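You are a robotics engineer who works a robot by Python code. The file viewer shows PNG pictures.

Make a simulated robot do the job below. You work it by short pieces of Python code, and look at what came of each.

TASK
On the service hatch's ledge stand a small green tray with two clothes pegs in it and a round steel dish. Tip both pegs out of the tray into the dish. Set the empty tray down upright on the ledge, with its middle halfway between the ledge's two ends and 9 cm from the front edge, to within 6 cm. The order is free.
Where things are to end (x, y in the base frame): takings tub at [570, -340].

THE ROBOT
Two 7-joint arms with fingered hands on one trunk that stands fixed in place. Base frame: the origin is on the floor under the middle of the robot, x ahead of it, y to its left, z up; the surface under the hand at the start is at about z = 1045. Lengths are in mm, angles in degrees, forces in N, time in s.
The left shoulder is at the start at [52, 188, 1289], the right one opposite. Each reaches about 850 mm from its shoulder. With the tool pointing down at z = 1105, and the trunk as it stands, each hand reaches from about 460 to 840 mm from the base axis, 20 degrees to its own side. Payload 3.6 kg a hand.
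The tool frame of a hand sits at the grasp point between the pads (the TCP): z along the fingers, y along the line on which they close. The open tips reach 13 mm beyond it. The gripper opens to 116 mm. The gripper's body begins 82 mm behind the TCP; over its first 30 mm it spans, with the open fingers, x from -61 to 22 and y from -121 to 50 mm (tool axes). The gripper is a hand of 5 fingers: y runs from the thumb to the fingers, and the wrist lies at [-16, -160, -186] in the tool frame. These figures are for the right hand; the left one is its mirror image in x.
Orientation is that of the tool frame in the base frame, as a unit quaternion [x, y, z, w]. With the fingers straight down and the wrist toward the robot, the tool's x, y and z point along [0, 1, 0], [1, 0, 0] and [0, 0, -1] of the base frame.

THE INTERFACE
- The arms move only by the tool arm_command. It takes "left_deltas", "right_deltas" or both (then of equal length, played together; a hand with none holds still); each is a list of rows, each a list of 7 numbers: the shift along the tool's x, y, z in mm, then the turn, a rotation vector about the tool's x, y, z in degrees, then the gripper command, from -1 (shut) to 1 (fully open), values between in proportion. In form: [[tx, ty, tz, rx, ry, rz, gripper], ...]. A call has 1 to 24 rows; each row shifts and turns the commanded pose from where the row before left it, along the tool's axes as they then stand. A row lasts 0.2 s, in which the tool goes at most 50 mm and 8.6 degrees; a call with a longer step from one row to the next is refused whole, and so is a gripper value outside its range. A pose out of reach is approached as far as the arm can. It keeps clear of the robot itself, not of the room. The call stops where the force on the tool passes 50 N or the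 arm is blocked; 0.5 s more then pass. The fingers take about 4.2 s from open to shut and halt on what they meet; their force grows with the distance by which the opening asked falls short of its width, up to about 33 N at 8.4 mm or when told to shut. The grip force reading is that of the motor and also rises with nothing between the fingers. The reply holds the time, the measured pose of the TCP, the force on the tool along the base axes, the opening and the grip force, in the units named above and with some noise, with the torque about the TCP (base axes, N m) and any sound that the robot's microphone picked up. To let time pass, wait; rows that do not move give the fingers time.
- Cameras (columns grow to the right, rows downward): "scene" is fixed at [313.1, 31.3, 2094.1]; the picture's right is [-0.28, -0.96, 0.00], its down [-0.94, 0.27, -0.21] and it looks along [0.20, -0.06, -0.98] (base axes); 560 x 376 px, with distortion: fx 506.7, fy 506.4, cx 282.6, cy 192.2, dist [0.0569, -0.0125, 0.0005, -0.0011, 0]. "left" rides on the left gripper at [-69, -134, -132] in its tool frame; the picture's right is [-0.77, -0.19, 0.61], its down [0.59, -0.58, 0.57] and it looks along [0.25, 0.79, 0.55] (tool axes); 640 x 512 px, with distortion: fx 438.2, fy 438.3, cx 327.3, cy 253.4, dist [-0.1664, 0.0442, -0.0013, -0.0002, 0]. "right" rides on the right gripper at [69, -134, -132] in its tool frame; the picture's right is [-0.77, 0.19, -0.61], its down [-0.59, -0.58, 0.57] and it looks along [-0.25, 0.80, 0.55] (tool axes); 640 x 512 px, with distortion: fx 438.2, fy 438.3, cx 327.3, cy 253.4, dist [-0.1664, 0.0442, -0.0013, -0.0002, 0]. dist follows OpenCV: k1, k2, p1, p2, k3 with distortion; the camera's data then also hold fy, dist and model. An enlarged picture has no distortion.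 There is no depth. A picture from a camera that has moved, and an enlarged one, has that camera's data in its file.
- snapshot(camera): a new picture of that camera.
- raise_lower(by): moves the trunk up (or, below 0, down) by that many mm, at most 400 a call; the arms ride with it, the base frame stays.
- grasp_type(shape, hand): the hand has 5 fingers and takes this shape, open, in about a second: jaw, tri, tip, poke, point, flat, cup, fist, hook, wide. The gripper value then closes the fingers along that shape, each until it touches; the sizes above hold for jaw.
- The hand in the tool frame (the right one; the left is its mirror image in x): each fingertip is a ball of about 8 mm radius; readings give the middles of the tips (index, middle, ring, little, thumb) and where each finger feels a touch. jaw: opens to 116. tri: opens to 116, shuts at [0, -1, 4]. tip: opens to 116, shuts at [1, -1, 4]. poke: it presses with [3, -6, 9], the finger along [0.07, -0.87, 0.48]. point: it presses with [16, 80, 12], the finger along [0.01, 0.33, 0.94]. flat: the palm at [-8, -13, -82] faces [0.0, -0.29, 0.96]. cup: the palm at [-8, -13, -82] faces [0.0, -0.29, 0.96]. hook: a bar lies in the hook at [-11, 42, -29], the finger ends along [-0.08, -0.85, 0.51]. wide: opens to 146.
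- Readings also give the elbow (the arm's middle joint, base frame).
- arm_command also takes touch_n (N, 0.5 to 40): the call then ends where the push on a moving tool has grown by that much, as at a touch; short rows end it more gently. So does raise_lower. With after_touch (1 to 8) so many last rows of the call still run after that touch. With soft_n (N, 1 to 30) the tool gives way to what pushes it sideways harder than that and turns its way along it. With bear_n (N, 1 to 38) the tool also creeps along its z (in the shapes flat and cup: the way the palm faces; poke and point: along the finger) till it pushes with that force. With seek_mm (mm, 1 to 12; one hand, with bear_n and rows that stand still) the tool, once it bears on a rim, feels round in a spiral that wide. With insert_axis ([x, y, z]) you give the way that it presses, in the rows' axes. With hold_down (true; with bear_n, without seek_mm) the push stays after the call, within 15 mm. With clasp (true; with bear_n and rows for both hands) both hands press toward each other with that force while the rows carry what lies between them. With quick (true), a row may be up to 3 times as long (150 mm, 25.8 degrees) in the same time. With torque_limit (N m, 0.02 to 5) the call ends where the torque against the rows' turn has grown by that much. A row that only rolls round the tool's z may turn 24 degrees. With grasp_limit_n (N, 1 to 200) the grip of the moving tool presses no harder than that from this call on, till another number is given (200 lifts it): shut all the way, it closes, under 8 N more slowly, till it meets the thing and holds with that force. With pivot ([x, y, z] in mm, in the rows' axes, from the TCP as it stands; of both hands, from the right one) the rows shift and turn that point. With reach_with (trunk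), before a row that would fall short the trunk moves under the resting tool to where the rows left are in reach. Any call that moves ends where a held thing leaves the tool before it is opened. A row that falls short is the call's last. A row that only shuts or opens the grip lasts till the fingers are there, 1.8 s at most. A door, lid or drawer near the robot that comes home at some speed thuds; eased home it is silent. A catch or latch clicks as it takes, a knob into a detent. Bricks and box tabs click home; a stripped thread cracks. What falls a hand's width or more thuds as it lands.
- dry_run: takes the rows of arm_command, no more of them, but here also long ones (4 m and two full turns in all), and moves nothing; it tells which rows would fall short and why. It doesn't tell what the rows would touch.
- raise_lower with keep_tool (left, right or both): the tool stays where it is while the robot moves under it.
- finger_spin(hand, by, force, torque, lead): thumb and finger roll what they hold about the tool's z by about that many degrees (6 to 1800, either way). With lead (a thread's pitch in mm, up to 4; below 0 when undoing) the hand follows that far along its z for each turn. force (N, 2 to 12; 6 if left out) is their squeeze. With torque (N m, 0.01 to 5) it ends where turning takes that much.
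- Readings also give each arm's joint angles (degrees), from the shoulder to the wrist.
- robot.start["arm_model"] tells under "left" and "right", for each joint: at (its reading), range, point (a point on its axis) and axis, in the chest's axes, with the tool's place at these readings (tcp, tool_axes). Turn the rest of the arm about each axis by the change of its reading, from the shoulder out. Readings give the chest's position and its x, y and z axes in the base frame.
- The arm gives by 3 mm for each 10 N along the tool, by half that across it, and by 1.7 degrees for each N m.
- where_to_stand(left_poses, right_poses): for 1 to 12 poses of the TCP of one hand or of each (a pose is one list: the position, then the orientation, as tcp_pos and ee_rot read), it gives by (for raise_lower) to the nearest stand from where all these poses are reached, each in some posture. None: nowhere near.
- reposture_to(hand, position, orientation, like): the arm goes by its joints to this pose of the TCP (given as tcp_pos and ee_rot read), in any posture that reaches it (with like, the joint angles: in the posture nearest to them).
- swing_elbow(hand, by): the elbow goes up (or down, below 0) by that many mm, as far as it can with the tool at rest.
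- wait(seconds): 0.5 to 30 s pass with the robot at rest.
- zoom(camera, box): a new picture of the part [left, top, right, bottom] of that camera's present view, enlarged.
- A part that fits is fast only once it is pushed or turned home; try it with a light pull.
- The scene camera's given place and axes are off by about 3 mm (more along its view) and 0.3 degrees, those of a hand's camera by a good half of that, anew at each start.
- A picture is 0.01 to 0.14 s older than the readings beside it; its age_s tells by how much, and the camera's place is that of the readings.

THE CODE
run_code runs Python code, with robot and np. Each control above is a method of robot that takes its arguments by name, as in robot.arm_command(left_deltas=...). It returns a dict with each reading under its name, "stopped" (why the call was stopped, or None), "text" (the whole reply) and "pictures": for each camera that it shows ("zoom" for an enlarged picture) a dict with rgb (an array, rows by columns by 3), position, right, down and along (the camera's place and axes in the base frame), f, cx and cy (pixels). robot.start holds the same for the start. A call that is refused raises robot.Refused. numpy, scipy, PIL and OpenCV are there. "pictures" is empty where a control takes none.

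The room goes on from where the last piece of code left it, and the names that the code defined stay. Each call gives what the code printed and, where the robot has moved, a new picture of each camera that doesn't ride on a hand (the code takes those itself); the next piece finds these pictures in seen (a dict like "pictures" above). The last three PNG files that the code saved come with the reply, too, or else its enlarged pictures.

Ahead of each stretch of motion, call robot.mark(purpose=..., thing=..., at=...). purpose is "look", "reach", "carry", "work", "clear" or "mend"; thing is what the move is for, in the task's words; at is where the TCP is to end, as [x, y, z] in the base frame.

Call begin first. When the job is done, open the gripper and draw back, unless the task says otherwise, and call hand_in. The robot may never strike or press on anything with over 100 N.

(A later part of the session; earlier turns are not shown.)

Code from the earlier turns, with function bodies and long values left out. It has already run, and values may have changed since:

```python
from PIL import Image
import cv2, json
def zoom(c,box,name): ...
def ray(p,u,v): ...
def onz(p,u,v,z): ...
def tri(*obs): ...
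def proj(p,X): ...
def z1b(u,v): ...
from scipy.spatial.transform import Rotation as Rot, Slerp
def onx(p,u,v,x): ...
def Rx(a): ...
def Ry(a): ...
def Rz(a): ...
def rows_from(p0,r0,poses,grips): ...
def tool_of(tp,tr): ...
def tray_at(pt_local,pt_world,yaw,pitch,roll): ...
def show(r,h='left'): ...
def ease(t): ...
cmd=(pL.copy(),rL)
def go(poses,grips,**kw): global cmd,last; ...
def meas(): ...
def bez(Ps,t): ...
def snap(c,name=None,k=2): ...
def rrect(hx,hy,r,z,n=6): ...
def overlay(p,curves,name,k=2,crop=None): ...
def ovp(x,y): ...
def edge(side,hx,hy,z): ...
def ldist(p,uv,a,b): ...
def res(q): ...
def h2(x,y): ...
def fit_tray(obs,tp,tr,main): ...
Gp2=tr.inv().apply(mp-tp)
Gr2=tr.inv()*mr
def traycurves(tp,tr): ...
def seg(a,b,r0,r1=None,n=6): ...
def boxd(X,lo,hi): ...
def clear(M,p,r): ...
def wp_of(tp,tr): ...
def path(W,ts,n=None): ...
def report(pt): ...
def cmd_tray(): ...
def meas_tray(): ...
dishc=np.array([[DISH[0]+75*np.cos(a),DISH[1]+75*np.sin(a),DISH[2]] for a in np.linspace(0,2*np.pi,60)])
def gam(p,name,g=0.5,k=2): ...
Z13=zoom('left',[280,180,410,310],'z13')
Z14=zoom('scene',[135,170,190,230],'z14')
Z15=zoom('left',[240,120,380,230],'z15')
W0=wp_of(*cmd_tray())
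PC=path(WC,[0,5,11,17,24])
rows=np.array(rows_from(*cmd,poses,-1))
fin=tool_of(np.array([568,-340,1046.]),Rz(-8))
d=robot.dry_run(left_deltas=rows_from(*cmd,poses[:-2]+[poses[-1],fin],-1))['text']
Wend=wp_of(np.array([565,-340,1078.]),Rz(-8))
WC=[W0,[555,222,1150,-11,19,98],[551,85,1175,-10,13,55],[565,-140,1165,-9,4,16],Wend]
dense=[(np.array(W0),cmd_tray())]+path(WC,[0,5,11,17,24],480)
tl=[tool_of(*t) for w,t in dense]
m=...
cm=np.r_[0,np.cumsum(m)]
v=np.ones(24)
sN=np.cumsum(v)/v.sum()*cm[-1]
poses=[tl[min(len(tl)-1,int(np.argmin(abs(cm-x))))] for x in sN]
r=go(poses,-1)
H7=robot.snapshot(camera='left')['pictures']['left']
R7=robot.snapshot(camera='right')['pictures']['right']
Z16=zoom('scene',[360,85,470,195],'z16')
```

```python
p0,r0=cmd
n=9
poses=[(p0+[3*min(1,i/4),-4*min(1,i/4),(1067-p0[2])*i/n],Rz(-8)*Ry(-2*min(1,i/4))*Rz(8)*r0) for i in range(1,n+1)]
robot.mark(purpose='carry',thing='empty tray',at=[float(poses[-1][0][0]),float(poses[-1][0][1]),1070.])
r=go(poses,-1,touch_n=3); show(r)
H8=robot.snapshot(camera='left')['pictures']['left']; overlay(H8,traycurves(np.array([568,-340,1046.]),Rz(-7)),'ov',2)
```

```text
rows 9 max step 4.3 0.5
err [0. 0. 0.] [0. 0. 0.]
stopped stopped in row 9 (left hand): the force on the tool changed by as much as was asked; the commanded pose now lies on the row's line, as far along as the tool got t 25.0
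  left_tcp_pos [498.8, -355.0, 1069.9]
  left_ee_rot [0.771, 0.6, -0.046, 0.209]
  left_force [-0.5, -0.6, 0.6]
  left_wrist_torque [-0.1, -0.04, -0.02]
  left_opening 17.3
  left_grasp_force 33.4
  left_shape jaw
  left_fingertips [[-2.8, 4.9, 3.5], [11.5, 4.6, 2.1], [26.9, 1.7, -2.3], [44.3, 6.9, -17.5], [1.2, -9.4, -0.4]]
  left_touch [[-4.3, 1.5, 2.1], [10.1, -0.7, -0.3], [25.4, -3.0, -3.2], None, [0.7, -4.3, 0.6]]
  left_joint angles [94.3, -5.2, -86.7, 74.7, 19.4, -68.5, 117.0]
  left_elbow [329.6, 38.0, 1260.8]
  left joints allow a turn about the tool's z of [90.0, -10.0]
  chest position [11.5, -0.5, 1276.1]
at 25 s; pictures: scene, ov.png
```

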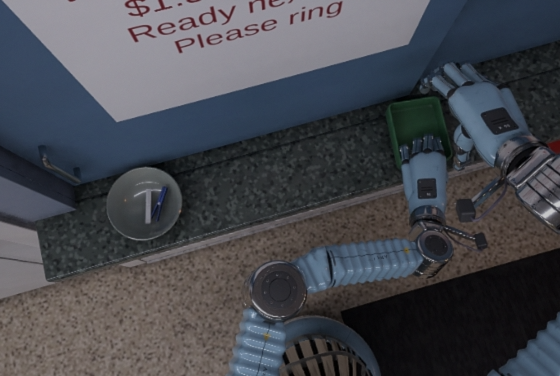

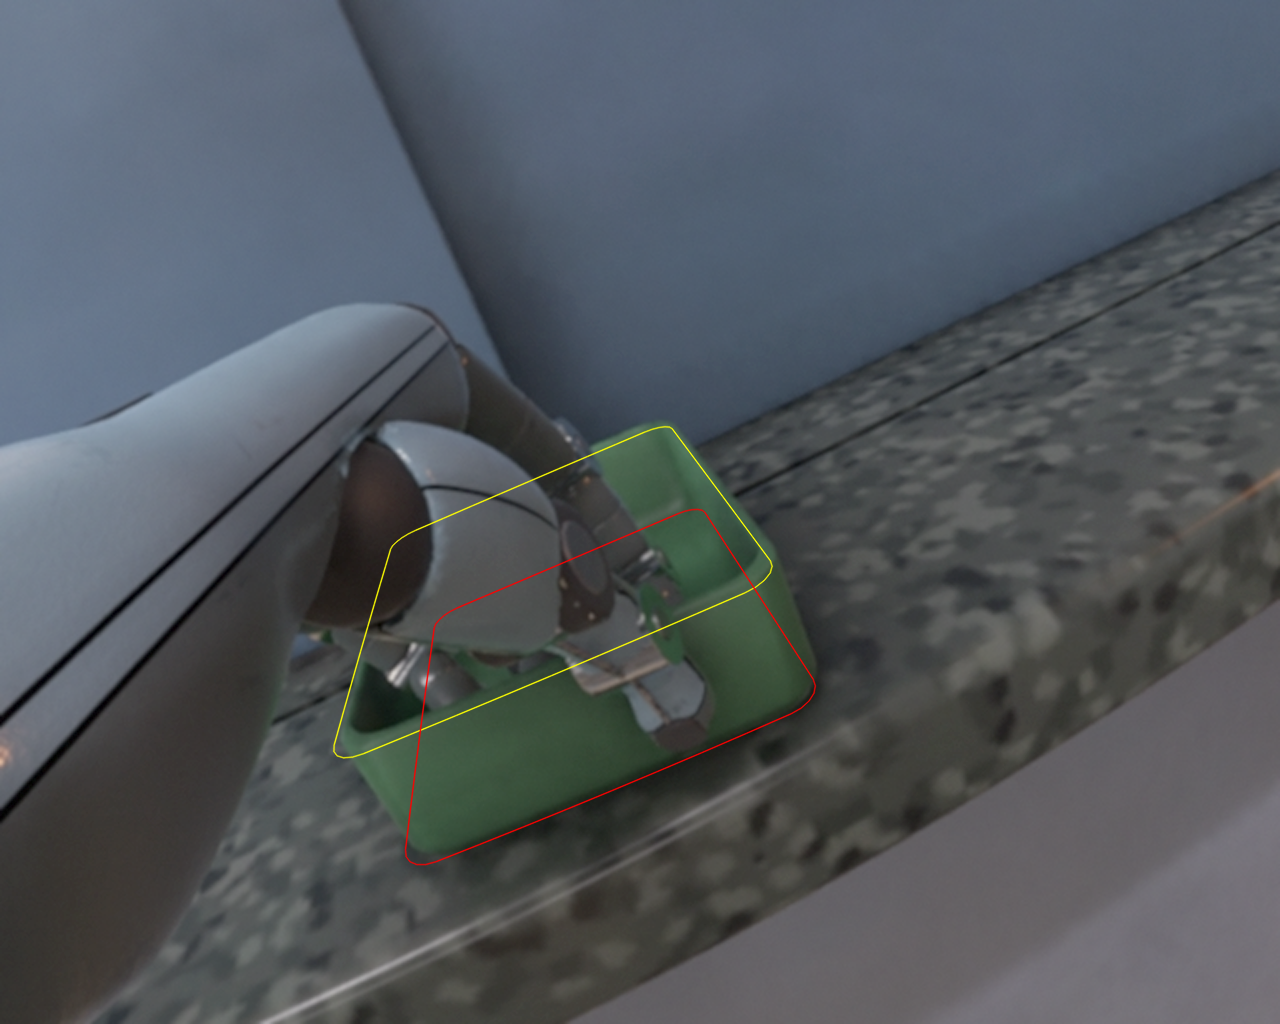

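```python
p0,r0=cmd
pe=np.array([450,-190,1185.]); re=Rz(-12)*r0
n=11
sl=Slerp([0,1],Rot.concatenate([r0,re]))
poses=[(bez([p0,p0+[-3,0,70],p0+[-15,40,105],pe],ease(i/n)),sl(ease(i/n)**2)) for i in range(1,n+1)]
print(robot.dry_run(left_deltas=rows_from(*cmd,poses,1))['text'])
robot.mark(purpose='clear',thing='empty tray',at=[float(v) for v in pe])
r=go([cmd],-0.35); show(r)
if r['left_grasp_force']<3:
    r=go(poses,[-0.35]*4+[1]*(n-4)); show(r)
ZA=zoom('scene',[360,85,470,195],'za'); overlay(ZA,traycurves(np.array([570,-340,1045.]),Rz(-7)),'za',2)
ZB=zoom('scene',[95,155,195,255],'zb'); overlay(ZB,[(dishc,(0,255,255))],'zb',2)
R9=robot.snapshot(camera='right')['pictures']['right']; overlay(R9,traycurves(np.array([570,-340,1045.]),Rz(-7)),'ov2',2)
```

```text
every row is in reach
left fingertips at the last pose, as now bent (base frame): [[453.0, -196.0, 1184.0], [458.0, -184.0, 1181.0], [464.0, -168.0, 1178.0], [474.0, -150.0, 1188.0], [442.0, -186.0, 1182.0]]
rows 1 max step 0.0 0.0
err [ 0.1  0.  -0.5] [0.1 0.1 0.1]
stopped None t 26.7
  left_tcp_pos [498.9, -355.0, 1069.4]
  left_ee_rot [0.771, 0.601, -0.046, 0.208]
  left_force [0.4, -0.4, 0.3]
  left_mean force [0.11, 0.05, 0.65]
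  left_wrist_torque [0.02, 0.04, -0.01]
  left_opening 36.0
  left_grasp_force 0.1
  left_shape jaw
  left_fingertips [[-8.8, 25.8, 3.4], [10.0, 25.9, 3.9], [27.1, 27.6, -0.3], [43.2, 31.0, -16.8], [0.5, -25.8, 3.4]]
  left_joint angles [94.3, -5.3, -86.7, 74.6, 19.6, -68.5, 116.9]
  left_elbow [329.6, 38.0, 1260.8]
  left joints allow a turn about the tool's z of [90.0, -10.0]
  chest position [11.7, -0.6, 1276.1]
rows 11 max step 32.8 2.1
err [-0.7  0.3  2.7] [ 0.  -0.   0.1]
stopped None t 29.4
  left_tcp_pos [449.3, -189.7, 1187.7]
  left_ee_rot [0.829, 0.517, -0.067, 0.203]
  left_force [0.8, -0.7, 0.2]
  left_wrist_torque [-0.02, 0.02, 0.0]
  left_opening 106.9
  left_grasp_force 0.1
  left_shape jaw
  left_fingertips [[-9.0, 65.9, 3.7], [10.6, 66.1, 4.5], [27.0, 67.5, -1.1], [44.2, 66.8, -20.6], [-0.3, -67.1, 4.5]]
  left_joint angles [99.8, 36.1, -81.0, 124.5, 29.0, -67.5, 113.0]
  left_elbow [355.7, 237.9, 1358.9]
  left joints allow a turn about the tool's z of [130.0, -110.0]
  chest position [11.8, -0.5, 1275.8]
za (375, 560, 3) {'position': array([ 313.1,   31.3, 2094.1]), 'right': array([-0.3, -1. ,  0. ]), 'down': array([-0.9,  0.3, -0.2]), 'along': array([ 0.2, -0.1, -1. ]), 'f': 1733.9, 'cx': -170.9, 'cy': 365.9, 'age_s': 0.031}
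zb (375, 560, 3) {'position': array([ 313.1,   31.3, 2094.1]), 'right': array([-0.3, -1. ,  0. ]), 'down': array([-0.9,  0.3, -0.2]), 'along': array([ 0.2, -0.1, -1. ]), 'f': 1906.2, 'cx': 794.0, 'cy': 139.7, 'age_s': 0.02}
at 31 s; pictures: scene, za.png, zb.png, ov2.png
```

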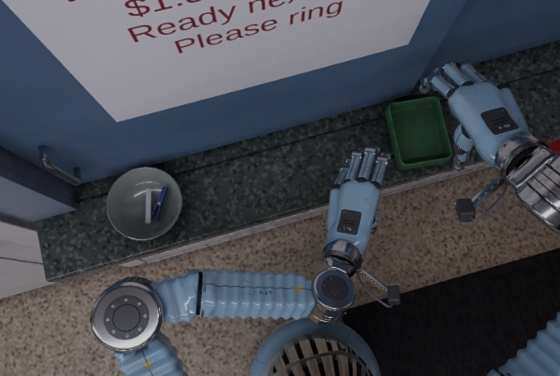

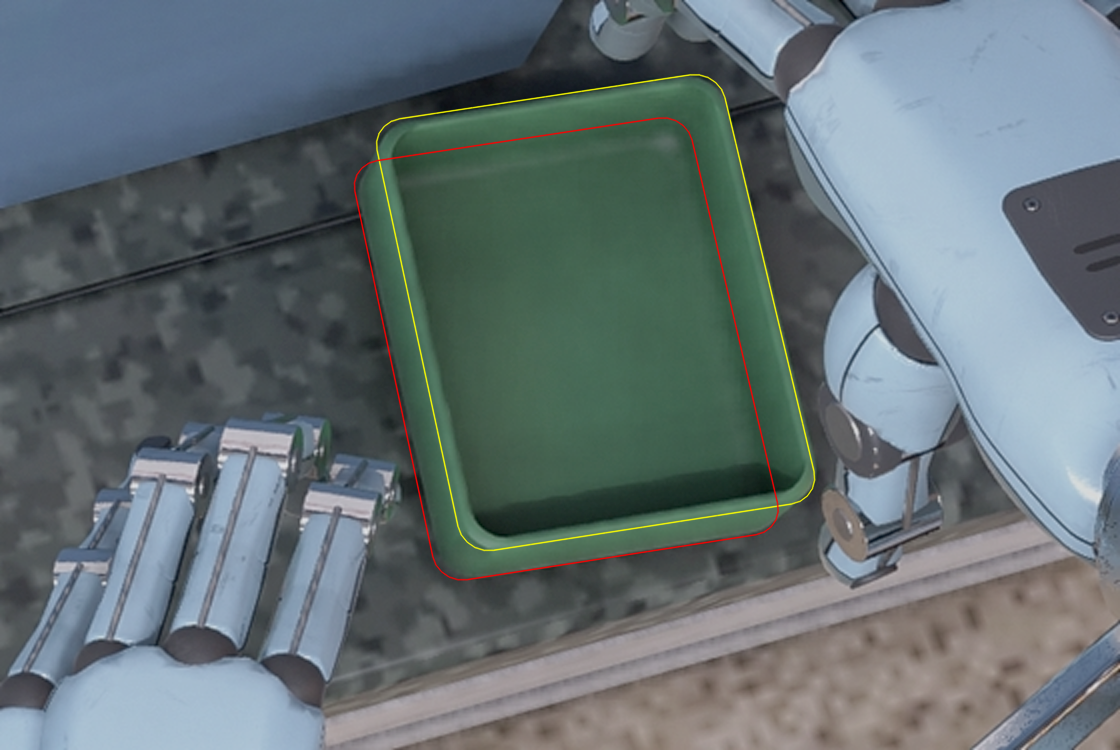

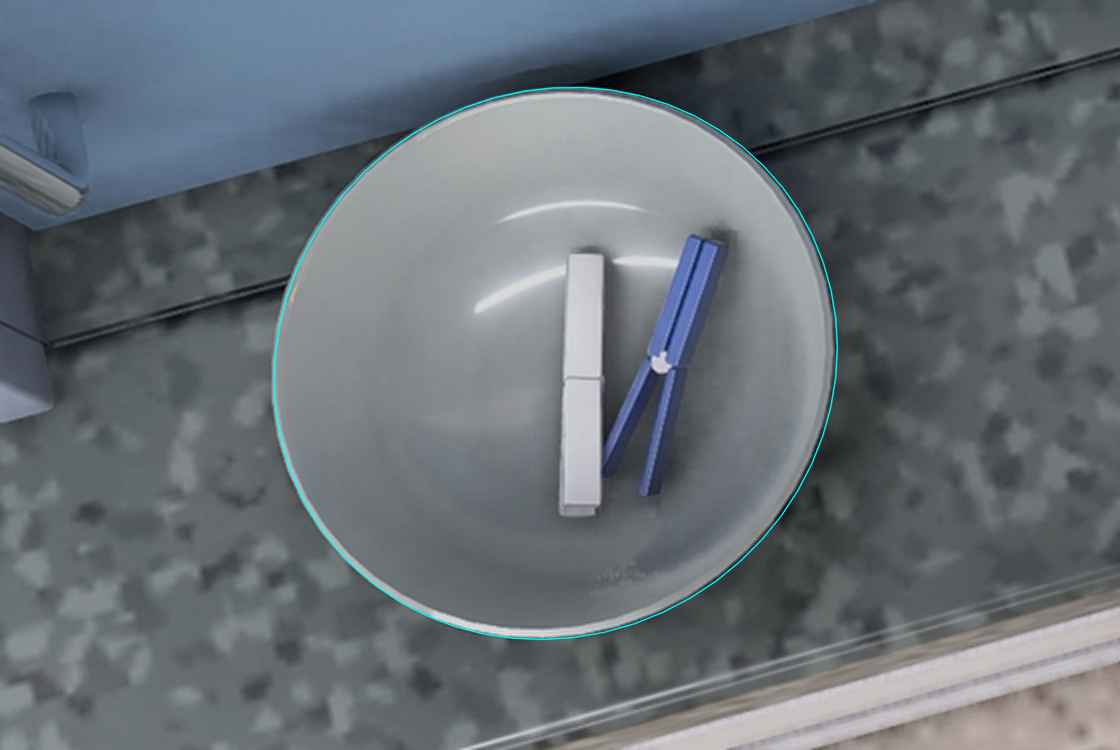

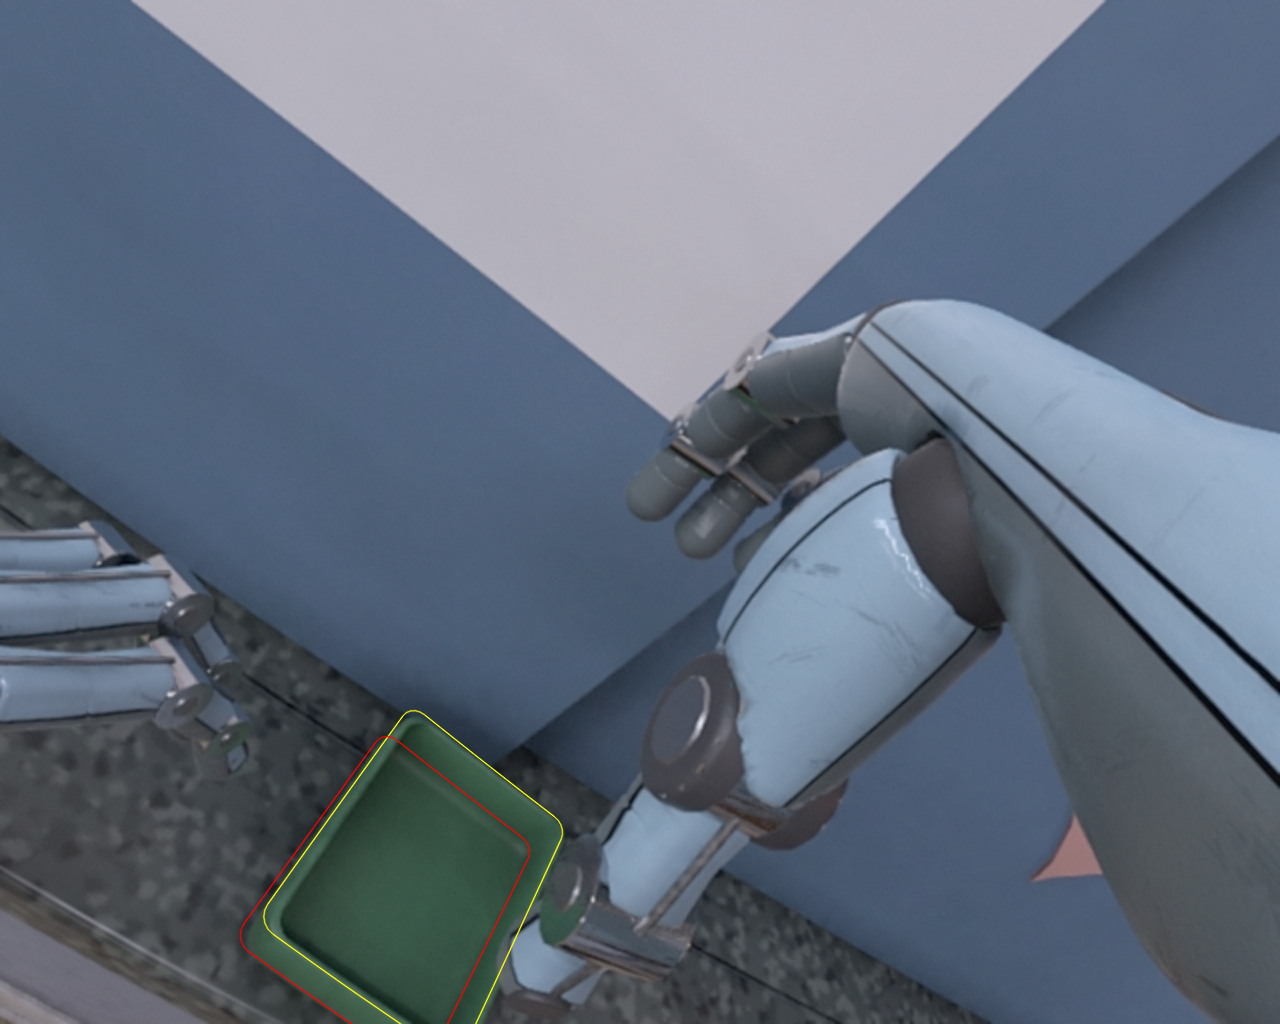

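Request:
hand_in()

```text
Handed in.
```

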